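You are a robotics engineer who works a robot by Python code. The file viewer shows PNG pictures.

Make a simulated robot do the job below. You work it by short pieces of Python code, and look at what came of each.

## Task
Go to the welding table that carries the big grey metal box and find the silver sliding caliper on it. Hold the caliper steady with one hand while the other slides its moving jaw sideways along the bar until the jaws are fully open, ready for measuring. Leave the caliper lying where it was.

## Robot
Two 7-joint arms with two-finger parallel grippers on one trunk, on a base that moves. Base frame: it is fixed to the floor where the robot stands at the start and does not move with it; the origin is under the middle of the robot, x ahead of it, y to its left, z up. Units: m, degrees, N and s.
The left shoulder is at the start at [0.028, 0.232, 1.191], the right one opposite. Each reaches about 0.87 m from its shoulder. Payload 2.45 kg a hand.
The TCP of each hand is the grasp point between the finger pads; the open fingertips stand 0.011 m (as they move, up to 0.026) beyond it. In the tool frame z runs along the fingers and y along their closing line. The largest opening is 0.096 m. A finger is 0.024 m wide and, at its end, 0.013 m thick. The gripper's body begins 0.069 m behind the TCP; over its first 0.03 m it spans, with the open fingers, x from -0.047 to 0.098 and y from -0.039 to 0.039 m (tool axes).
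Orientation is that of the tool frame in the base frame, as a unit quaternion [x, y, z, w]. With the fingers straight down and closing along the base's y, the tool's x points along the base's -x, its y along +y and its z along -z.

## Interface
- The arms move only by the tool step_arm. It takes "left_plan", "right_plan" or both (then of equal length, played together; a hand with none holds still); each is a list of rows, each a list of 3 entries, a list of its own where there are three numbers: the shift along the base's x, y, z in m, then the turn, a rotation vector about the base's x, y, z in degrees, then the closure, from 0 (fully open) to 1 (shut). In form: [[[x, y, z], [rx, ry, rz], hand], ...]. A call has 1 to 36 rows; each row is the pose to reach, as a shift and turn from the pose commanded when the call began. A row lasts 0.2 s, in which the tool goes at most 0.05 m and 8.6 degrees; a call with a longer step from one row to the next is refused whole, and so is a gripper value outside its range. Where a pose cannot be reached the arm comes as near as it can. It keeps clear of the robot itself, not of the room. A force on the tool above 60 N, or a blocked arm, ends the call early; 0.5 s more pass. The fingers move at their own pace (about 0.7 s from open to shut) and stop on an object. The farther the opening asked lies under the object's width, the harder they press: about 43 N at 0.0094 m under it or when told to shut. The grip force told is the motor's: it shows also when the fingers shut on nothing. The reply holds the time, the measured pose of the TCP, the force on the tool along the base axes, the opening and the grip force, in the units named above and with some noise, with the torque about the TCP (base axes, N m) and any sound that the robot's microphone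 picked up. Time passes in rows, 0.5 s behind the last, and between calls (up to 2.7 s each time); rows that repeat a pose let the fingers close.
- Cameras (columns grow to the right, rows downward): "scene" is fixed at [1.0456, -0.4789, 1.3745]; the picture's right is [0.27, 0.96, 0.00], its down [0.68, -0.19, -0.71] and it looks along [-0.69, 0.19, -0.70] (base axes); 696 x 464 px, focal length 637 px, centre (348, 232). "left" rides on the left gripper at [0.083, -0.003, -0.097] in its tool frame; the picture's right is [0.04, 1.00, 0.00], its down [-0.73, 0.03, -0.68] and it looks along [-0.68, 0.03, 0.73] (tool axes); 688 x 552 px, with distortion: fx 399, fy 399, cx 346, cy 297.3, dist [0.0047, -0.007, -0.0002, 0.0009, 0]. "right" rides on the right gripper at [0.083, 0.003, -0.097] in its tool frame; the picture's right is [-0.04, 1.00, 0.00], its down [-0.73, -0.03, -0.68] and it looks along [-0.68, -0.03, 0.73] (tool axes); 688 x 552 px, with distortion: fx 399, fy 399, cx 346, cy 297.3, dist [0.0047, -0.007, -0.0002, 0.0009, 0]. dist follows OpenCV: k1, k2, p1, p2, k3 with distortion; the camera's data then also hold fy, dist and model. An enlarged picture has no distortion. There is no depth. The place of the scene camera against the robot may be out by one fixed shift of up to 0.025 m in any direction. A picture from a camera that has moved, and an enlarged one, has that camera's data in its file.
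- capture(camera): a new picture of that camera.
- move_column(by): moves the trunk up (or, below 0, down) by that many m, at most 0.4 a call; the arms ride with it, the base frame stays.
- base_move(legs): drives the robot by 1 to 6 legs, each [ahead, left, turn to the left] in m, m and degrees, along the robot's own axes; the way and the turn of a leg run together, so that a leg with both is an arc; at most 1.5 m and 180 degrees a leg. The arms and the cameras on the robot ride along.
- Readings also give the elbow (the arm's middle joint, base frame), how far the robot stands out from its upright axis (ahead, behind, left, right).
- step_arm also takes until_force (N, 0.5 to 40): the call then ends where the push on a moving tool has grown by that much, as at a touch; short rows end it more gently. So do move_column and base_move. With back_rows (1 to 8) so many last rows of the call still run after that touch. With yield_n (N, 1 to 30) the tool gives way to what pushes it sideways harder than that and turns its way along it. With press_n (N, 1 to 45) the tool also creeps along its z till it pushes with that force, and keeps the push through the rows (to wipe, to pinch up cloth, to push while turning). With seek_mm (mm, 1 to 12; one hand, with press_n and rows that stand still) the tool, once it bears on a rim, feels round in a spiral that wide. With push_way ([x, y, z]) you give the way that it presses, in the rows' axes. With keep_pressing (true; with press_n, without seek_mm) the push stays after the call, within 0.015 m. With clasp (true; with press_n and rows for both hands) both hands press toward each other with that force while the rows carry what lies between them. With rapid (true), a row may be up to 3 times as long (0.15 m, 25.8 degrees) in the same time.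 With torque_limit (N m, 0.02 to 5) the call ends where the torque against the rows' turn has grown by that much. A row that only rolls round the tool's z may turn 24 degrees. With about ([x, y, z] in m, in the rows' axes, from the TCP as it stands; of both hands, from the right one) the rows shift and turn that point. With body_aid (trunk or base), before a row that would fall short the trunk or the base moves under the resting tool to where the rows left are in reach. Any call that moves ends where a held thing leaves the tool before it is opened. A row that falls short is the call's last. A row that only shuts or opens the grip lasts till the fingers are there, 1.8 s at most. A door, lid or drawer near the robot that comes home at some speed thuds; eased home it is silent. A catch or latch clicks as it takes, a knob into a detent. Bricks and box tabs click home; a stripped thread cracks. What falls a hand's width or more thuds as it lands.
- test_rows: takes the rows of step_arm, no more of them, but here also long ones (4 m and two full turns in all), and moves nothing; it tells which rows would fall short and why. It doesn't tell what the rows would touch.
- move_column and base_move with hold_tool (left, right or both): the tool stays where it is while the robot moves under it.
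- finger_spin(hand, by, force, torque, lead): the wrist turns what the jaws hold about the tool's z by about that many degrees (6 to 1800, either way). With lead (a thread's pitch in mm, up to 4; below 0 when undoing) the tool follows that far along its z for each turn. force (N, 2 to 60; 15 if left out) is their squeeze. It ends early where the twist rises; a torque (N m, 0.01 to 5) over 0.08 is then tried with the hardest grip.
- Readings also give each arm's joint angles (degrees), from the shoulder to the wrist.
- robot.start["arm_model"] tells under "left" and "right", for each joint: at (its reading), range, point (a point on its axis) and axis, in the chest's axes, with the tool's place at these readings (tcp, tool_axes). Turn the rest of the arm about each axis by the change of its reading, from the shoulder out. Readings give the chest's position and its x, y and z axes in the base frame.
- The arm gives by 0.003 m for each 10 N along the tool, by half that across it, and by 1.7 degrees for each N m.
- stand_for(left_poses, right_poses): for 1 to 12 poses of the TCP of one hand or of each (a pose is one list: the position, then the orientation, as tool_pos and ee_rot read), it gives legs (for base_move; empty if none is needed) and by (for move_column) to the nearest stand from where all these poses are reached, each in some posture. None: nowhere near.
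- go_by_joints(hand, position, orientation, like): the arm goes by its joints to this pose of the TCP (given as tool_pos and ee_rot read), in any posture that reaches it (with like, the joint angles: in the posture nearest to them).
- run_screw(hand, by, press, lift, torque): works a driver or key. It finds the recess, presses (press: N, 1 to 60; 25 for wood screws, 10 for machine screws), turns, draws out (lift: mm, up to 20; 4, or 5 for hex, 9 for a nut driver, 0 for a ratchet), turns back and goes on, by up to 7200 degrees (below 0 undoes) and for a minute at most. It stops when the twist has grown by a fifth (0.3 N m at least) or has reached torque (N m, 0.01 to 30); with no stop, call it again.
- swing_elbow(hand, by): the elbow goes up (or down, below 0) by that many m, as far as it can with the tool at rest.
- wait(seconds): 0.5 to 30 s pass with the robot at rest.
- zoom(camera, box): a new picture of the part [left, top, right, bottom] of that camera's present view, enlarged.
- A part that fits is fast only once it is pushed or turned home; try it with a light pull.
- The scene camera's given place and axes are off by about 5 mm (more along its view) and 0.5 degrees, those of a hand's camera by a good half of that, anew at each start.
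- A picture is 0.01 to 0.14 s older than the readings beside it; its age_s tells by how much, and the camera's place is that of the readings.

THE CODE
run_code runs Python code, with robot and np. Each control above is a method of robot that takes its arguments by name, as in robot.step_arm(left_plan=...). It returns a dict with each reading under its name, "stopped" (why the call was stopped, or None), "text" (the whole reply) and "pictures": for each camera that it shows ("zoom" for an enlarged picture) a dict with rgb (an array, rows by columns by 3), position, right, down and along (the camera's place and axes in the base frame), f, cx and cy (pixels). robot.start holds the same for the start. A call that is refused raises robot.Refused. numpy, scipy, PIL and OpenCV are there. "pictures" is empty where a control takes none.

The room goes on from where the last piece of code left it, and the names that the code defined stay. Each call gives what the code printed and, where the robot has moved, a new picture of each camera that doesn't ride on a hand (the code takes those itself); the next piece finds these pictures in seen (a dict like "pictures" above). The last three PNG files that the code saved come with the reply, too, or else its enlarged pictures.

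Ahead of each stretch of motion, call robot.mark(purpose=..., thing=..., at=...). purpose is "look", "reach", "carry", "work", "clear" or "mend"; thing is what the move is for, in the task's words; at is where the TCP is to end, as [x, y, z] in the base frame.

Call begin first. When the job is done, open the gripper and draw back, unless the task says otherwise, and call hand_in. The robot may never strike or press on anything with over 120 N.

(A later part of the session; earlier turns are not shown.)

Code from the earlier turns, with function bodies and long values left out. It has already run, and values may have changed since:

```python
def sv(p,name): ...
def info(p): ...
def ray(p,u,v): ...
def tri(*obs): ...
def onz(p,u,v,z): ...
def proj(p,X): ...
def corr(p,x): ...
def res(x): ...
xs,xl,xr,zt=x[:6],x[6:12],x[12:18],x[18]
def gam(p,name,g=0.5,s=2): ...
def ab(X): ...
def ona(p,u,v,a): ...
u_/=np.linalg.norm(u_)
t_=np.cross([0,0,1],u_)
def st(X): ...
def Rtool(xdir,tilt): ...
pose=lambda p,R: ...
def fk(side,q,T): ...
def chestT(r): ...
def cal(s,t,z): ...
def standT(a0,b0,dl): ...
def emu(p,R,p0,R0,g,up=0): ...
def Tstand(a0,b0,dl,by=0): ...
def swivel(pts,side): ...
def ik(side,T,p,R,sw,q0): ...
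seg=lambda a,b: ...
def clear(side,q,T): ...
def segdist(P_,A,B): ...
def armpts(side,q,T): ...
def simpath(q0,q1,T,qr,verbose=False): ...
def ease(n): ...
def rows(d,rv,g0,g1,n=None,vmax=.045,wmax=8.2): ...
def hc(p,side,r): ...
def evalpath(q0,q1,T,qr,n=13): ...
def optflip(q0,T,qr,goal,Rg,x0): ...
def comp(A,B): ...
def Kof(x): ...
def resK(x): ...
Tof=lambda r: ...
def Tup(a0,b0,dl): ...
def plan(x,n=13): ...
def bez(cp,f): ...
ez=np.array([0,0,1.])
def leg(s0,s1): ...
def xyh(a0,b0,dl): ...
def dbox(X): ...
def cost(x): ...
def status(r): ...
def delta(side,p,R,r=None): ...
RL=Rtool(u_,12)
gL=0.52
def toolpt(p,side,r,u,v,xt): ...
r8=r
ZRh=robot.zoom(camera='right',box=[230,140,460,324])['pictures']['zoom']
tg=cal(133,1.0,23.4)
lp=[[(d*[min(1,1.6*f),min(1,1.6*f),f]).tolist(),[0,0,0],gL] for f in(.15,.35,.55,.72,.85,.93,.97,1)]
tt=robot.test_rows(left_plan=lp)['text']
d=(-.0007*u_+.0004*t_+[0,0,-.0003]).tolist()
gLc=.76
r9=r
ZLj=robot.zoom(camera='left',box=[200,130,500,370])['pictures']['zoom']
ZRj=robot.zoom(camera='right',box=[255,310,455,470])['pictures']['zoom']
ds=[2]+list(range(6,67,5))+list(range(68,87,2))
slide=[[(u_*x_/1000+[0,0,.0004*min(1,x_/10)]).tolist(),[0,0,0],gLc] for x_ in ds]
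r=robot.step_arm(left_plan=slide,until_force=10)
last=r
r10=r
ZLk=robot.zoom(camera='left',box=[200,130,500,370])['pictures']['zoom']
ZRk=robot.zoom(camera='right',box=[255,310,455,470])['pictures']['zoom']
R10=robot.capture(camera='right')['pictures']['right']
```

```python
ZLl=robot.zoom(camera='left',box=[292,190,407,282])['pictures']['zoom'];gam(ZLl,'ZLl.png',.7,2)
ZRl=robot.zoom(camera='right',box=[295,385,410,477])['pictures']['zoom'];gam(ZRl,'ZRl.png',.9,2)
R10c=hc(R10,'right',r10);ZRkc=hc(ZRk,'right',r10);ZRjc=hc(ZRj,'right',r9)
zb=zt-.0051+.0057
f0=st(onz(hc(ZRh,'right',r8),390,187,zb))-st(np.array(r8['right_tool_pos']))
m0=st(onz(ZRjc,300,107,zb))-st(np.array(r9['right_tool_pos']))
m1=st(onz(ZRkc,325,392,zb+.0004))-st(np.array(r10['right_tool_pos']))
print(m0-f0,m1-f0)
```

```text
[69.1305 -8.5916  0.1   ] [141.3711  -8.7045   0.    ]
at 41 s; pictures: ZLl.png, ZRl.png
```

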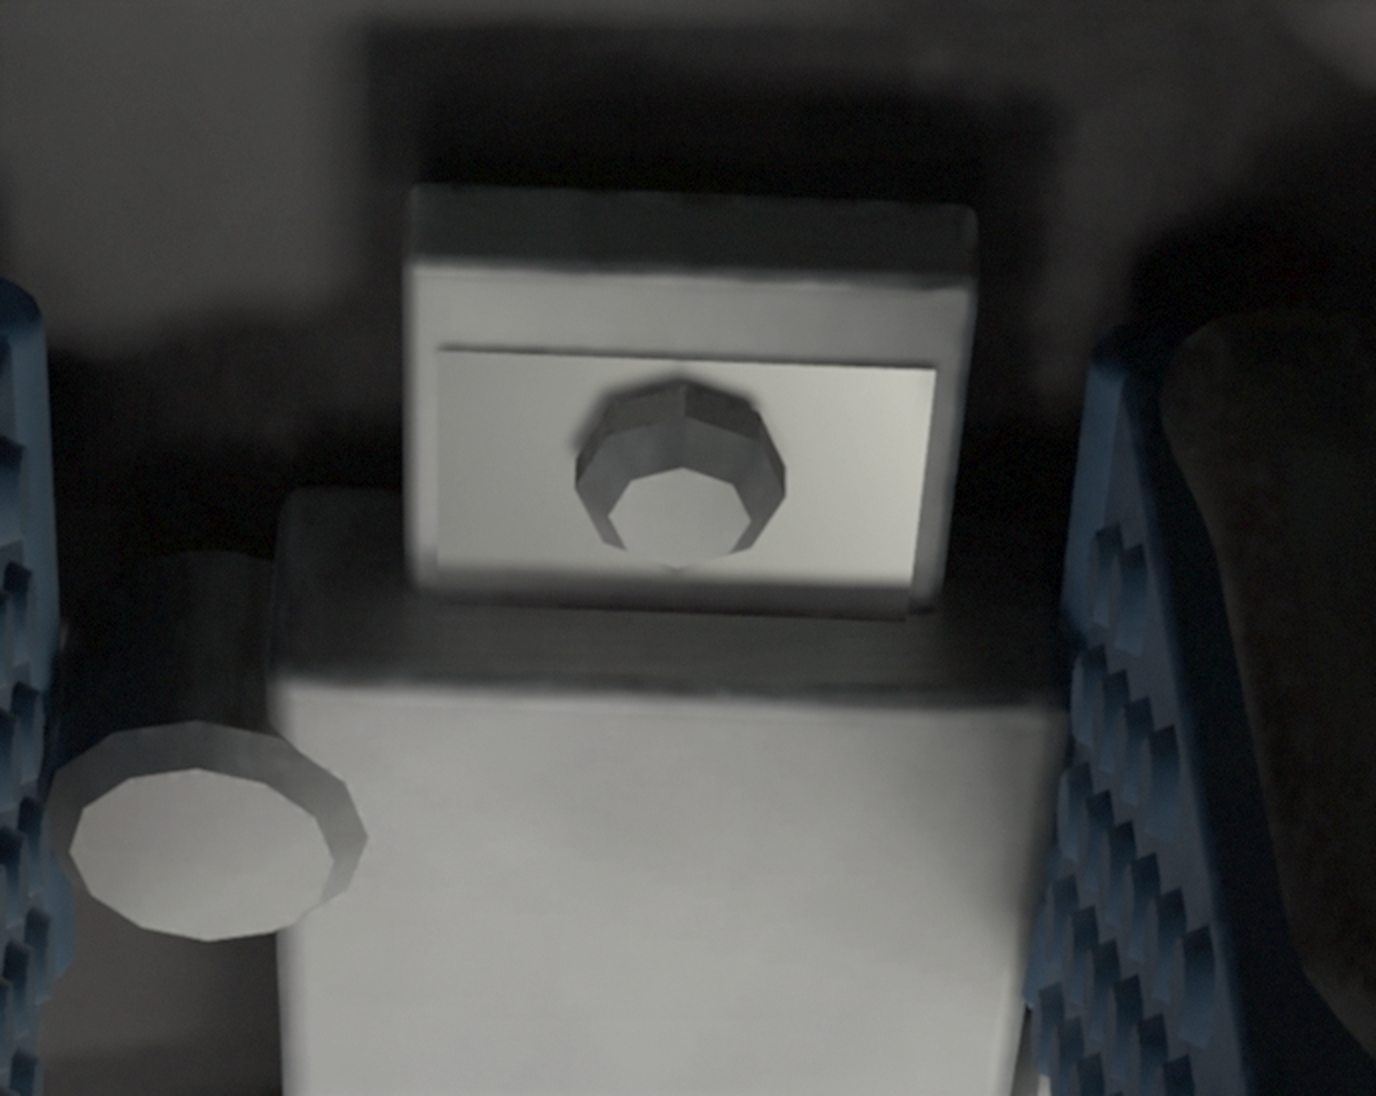

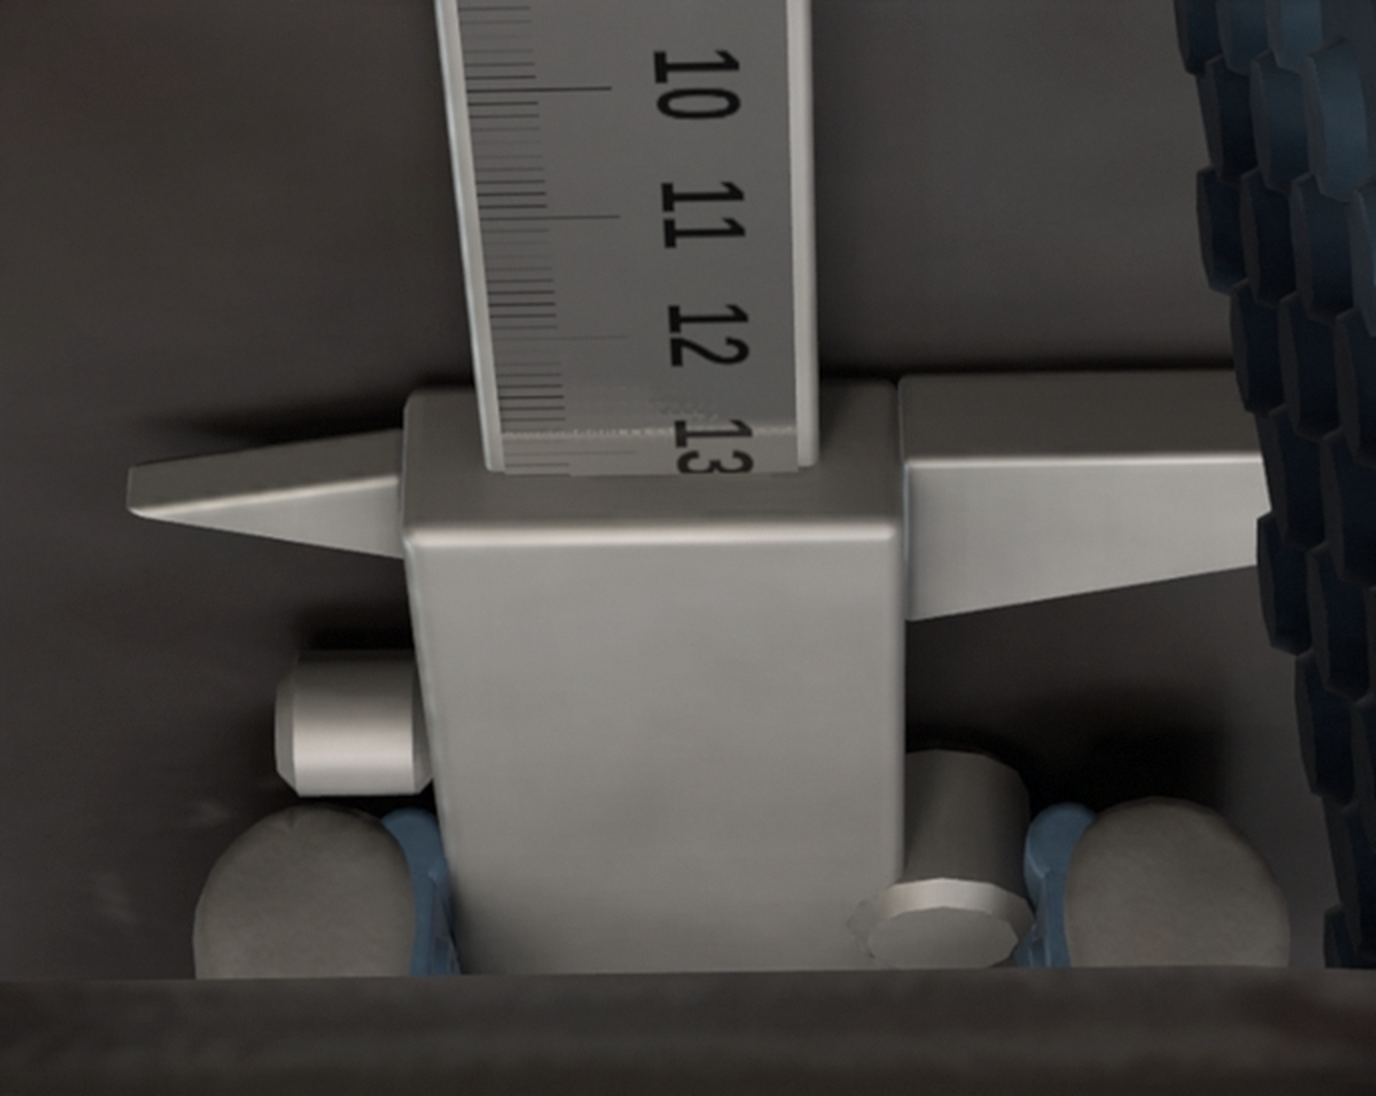

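```python
robot.mark(purpose='work',thing='moving jaw of the caliper',at=(np.array(last['left_tool_pos'])+u_*.0045).tolist())
r=robot.step_arm(left_plan=[[(u_*x_/1000).tolist(),[0,0,0],gLc] for x_ in(1.6,3.2,4.6,4.6)]);print(r['text']);last=r;status(r);r11=r
ZLm=robot.zoom(camera='left',box=[292,190,407,282])['pictures']['zoom'];gam(ZLm,'ZLm.png',.7,1)
ZRm=robot.zoom(camera='right',box=[295,385,410,477])['pictures']['zoom'];gam(ZRm,'ZRm.png',.9,1)
```

```text
clock: 42.5
left_tool_pos: [0.5816, -0.297, 0.7789]
left_ee_rot: [0.169, 0.98, -0.022, 0.105]
left_ft_force: [8.0, -1.3, -0.3]
left_ft_torque: [-0.04, 0.01, 0.01]
left_opening: 0.0308
left_gripper_force: 25.5
left_joint angles: [19.1, 4.8, -26.4, 103.5, 15.2, -104.0, -8.3]
left_elbow: [0.2433, -0.2379, 0.8696]
right_tool_pos: [0.7457, -0.3532, 0.7759]
right_ee_rot: [0.986, -0.168, 0.001, 0.0]
right_ft_force: [-6.9, 0.7, 0.3]
right_ft_torque: [-0.07, -0.11, 0.09]
right_opening: 0.0161
right_gripper_force: 41.5
right_joint angles: [58.2, 0.5, -55.3, 49.0, 43.0, -89.1, -102.9]
right_elbow: [0.5557, -0.6104, 1.014]
left joints allow a turn about the tool's z of: [200.0, -90.0]
trunk travel left (down, up): [-0.358, 0.209]
robot x, y, heading: [0.1805, -0.5206, 19.7]
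stands out: [0.677, 0.312, 0.311, 0.301]
chest position: [0.1935, -0.517, 1.19]
chest axes: [[0.9408, 0.3366, -0.0407], [-0.3369, 0.9415, -0.0003], [0.0383, 0.014, 0.9992]]
left st [211.1  -0.8  23.7] sw -77 elbow [ 0.186 -0.285  0.869] clear [0.177 0.043 0.033]
right st [37.7 -3.5 20.7] sw -44 elbow [ 0.403 -0.722  1.011] clear [0.392 0.191 0.174]
at 42 s; pictures: scene, ZLm.png, ZRm.png
```

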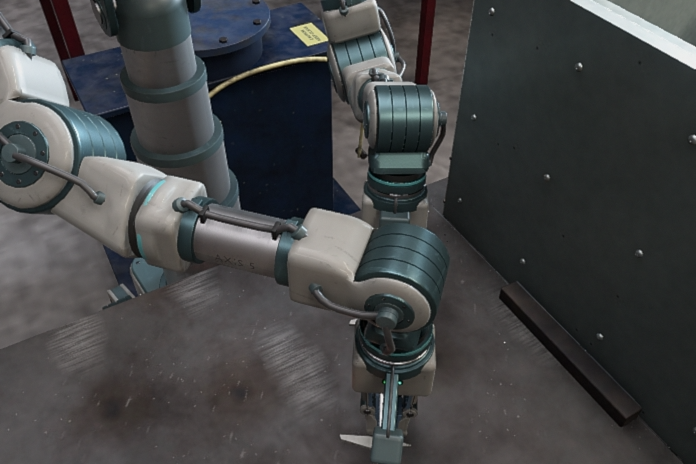

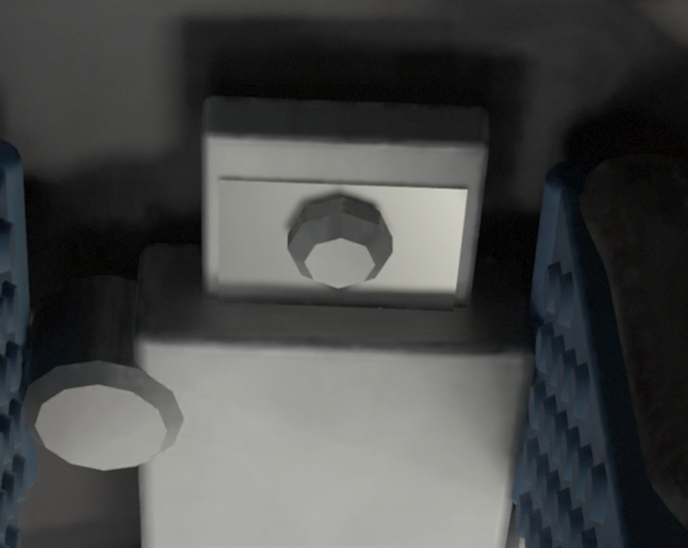

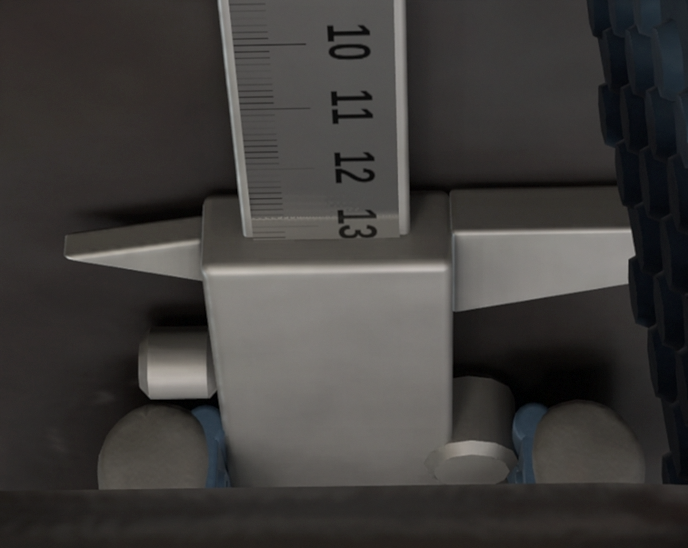

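```python
def v3(s,t,z):return ((u_*s+t_*t+ez*z)/1000).tolist()
lp=[[v3(-1.5,0,0),[0,0,0],.70],[v3(-2.5,0,0),[0,0,0],.6],[v3(-2.5,0,1),[0,0,0],.5],[v3(-1,0,8),[0,0,0],.5],[v3(-1,1,24),[0,0,0],.5],[v3(-8,10,44),[0,0,0],.5],[v3(-18,22,58),[0,0,0],.5],[v3(-22,28,62),[0,0,0],.5]]
tt=robot.test_rows(left_plan=lp)['text'];print(tt)
if 'every row' in tt:
    robot.mark(purpose='clear',thing='moving jaw of the caliper',at=(np.array(last['left_tool_pos'])+lp[-1][0]).tolist())
    r=robot.step_arm(left_plan=lp);print(r['text']);last=r;status(r)
    ZRn=robot.zoom(camera='right',box=[295,385,410,477])['pictures']['zoom'];gam(ZRn,'ZRn.png',.9,1)
    Z3=robot.zoom(camera='scene',box=[320,384,440,464])['pictures']['zoom'];sv(Z3,'Z3.png')
    L12=robot.capture(camera='left')['pictures']['left'];sv(L12,'L12.png')
```

```text
every row is in reach
clock: 44.5
left_tool_pos: [0.5907, -0.3316, 0.8411]
left_ee_rot: [0.173, 0.979, -0.018, 0.102]
left_ft_force: [0.4, -0.1, -0.5]
left_ft_torque: [0.01, 0.02, 0.0]
left_opening: 0.048
left_gripper_force: 0.1
left_joint angles: [24.7, 0.1, -28.8, 106.7, 14.2, -114.1, -4.4]
left_elbow: [0.2845, -0.254, 0.8837]
right_tool_pos: [0.7488, -0.3542, 0.7773]
right_ee_rot: [0.985, -0.172, 0.001, 0.0]
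right_ft_force: [0.1, 0.4, 0.7]
right_ft_torque: [-0.05, 0.02, 0.03]
right_opening: 0.0161
right_gripper_force: 41.4
right_joint angles: [58.3, 0.5, -55.2, 48.7, 43.0, -89.0, -103.0]
right_elbow: [0.5555, -0.6116, 1.0134]
left joints allow a turn about the tool's z of: [210.0, -90.0]
trunk travel left (down, up): [-0.358, 0.209]
robot x, y, heading: [0.1804, -0.5206, 19.7]
stands out: [0.678, 0.312, 0.297, 0.301]
chest position: [0.1936, -0.5171, 1.19]
chest axes: [[0.9407, 0.3367, -0.0408], [-0.337, 0.9415, -0.0001], [0.0384, 0.0139, 0.9992]]
left st [190.8  28.6  85.9] sw -79 elbow [ 0.219 -0.311  0.883] clear [0.146 0.066 0.068]
right st [34.4 -3.6 22.1] sw -44 elbow [ 0.403 -0.722  1.011] clear [0.392 0.192 0.175]
at 44 s; pictures: scene, ZRn.png, Z3.png, L12.png
```

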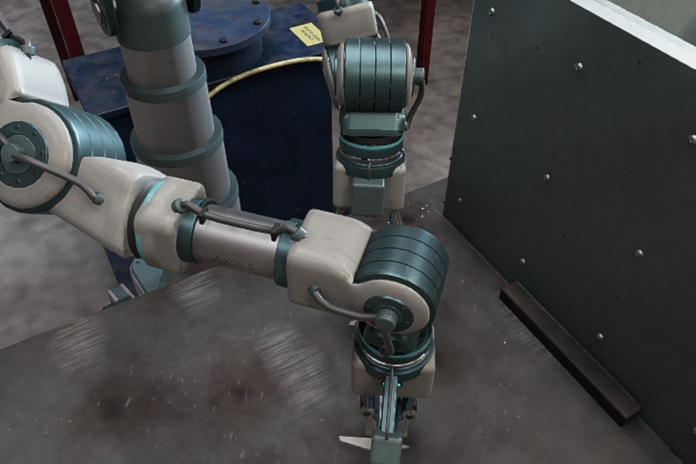

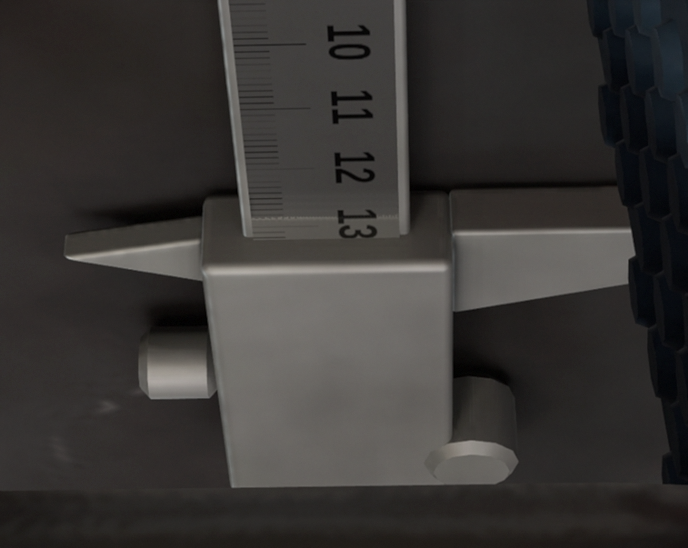

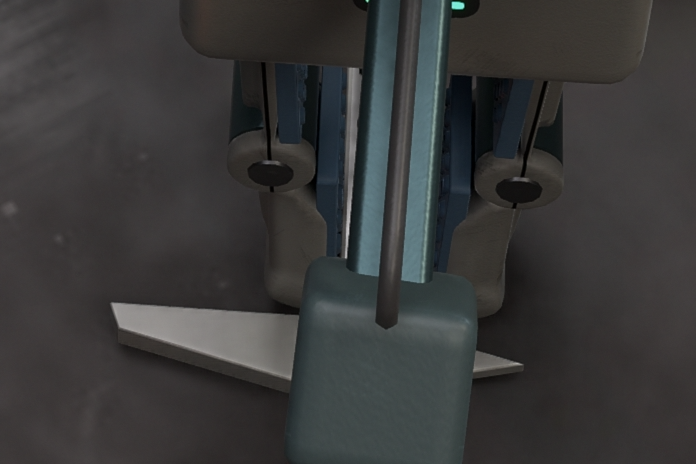

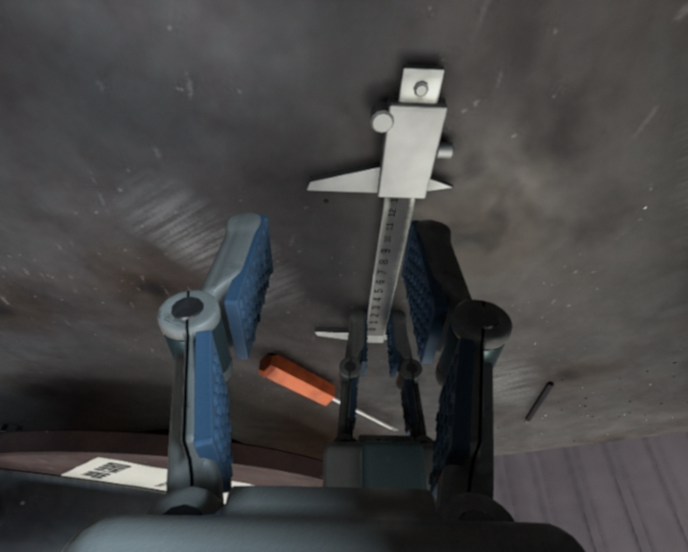

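```python
z3=[0,0,0]
rp=[[v3(-2,.5,-.6),z3,.95],[v3(-3.8,.9,-1.3),z3,.95],[v3(-3.8,.9,-1.3),z3,.88],[v3(-3.8,.9,-1.3),z3,.78],[v3(-3.6,.9,-.5),z3,.68],[v3(-2,.9,8),z3,.62],[v3(0,2,28),z3,.5],[v3(4,12,58),z3,.35],[v3(10,32,88),z3,.2],[v3(17,58,112),z3,.05],[v3(22,78,126),z3,0],[v3(24,86,130),z3,0]]
rvl=(Rtool(u_,22)*RL.inv()).as_rotvec(degrees=True)
lp=[[z3,z3,.5]]*5+[[(np.array(v3(0,25,30))*f).tolist(),(rvl*f).tolist(),float(.5*(1-f))] for f in np.clip(ease(7),0,1)]
tt=robot.test_rows(left_plan=lp,right_plan=rp)['text'];print(tt)
q,e=ik('left',Tof(last),np.array(last['left_tool_pos'])+lp[-1][0],Rtool(u_,22),-75,np.array(last['left_joint angles']));print(q,clear('left',q,Tof(last)))
if 'every row' in tt and min(clear('left',q,Tof(last)).values())>.04:
    robot.mark(purpose='clear',thing='caliper',at=(np.array(last['right_tool_pos'])+rp[-1][0]).tolist())
    r=robot.step_arm(left_plan=lp,right_plan=rp);print(r['text']);last=r;status(r)
    Z4=robot.zoom(camera='scene',box=[280,275,490,464])['pictures']['zoom'];sv(Z4,'Z4.png')
    Z5=robot.zoom(camera='scene',box=[320,384,440,464])['pictures']['zoom'];sv(Z5,'Z5.png')
    L13=robot.capture(camera='left')['pictures']['left'];sv(L13,'L13.png')
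```

```text
every row is in reach
[  22.8759    3.8808  -33.0404  116.9403   17.4912 -108.8704    2.9073] {'up': np.float64(0.15711823538385383), 'fore': np.float64(0.07602918379727283), 'hand': np.float64(0.08633800868132216)}
clock: 48.2
left_tool_pos: [0.5834, -0.3547, 0.8708]
left_ee_rot: [0.17, 0.967, -0.035, 0.186]
left_ft_force: [-0.1, -0.4, 0.5]
left_ft_torque: [0.0, 0.0, -0.02]
left_opening: 0.0958
left_gripper_force: 0.0
left_joint angles: [20.7, -0.2, -29.2, 116.5, 13.5, -110.4, -2.8]
left_elbow: [0.2619, -0.2653, 0.8761]
right_tool_pos: [0.6977, -0.4264, 0.9063]
right_ee_rot: [0.985, -0.172, 0.0, 0.001]
right_ft_force: [-0.4, -0.4, 0.8]
right_ft_torque: [-0.03, 0.02, 0.0]
right_opening: 0.096
right_gripper_force: 0.0
right_joint angles: [60.8, 19.4, -57.0, 89.0, 58.4, -108.2, -84.9]
right_elbow: [0.5914, -0.7157, 1.0311]
left joints allow a turn about the tool's z of: [260.0, -60.0]
right joints allow a turn about the tool's z of: [260.0, -90.0]
trunk travel left (down, up): [-0.358, 0.209]
robot x, y, heading: [0.1804, -0.5206, 19.7]
stands out: [0.606, 0.312, 0.296, 0.401]
chest position: [0.1933, -0.518, 1.1904]
chest axes: [[0.9408, 0.3366, -0.0402], [-0.3369, 0.9415, 0.0005], [0.038, 0.013, 0.9992]]
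left st [189.9  52.9 115.6] sw -81 elbow [ 0.197 -0.316  0.873] clear [0.168 0.085 0.084]
right st [ 58.1  81.6 151.1] sw -35 elbow [ 0.412 -0.835  1.03 ] clear [0.494 0.251 0.234]
at 48 s; pictures: scene, Z4.png, Z5.png, L13.png
```

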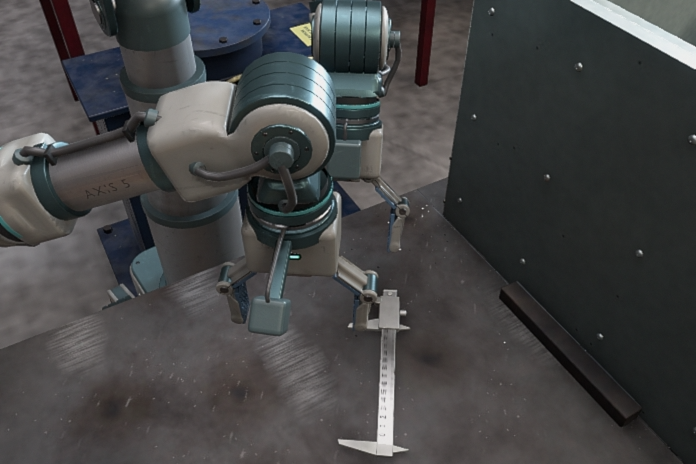

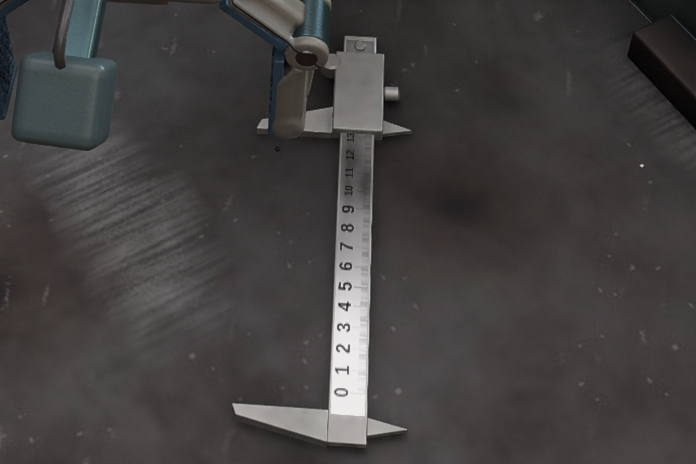

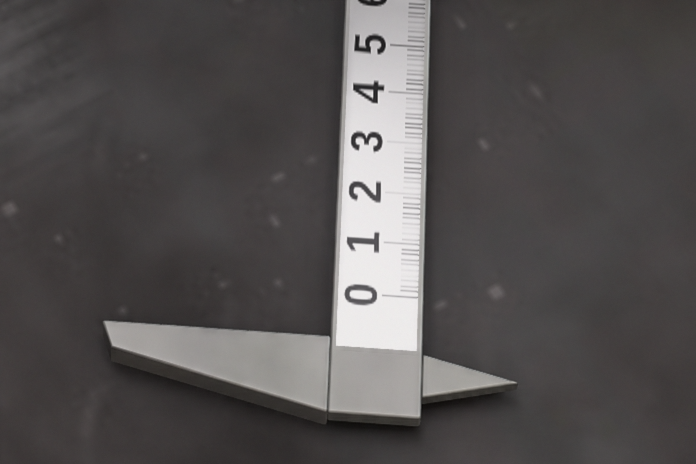

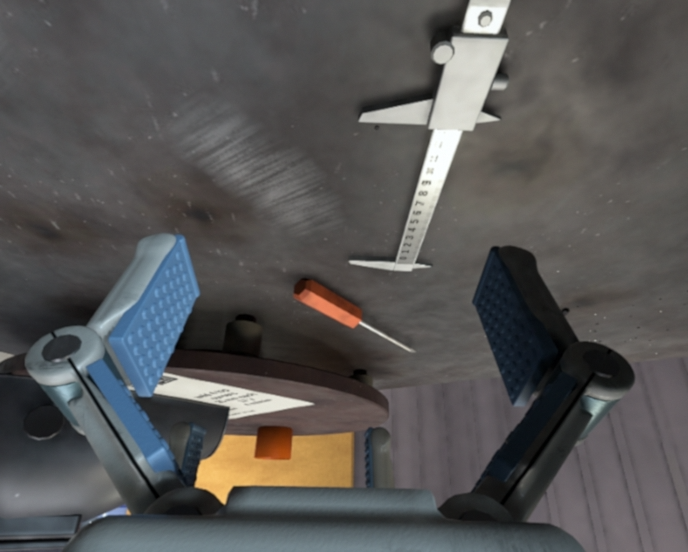

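Request:
hand_in()

```text
Handed in.
```

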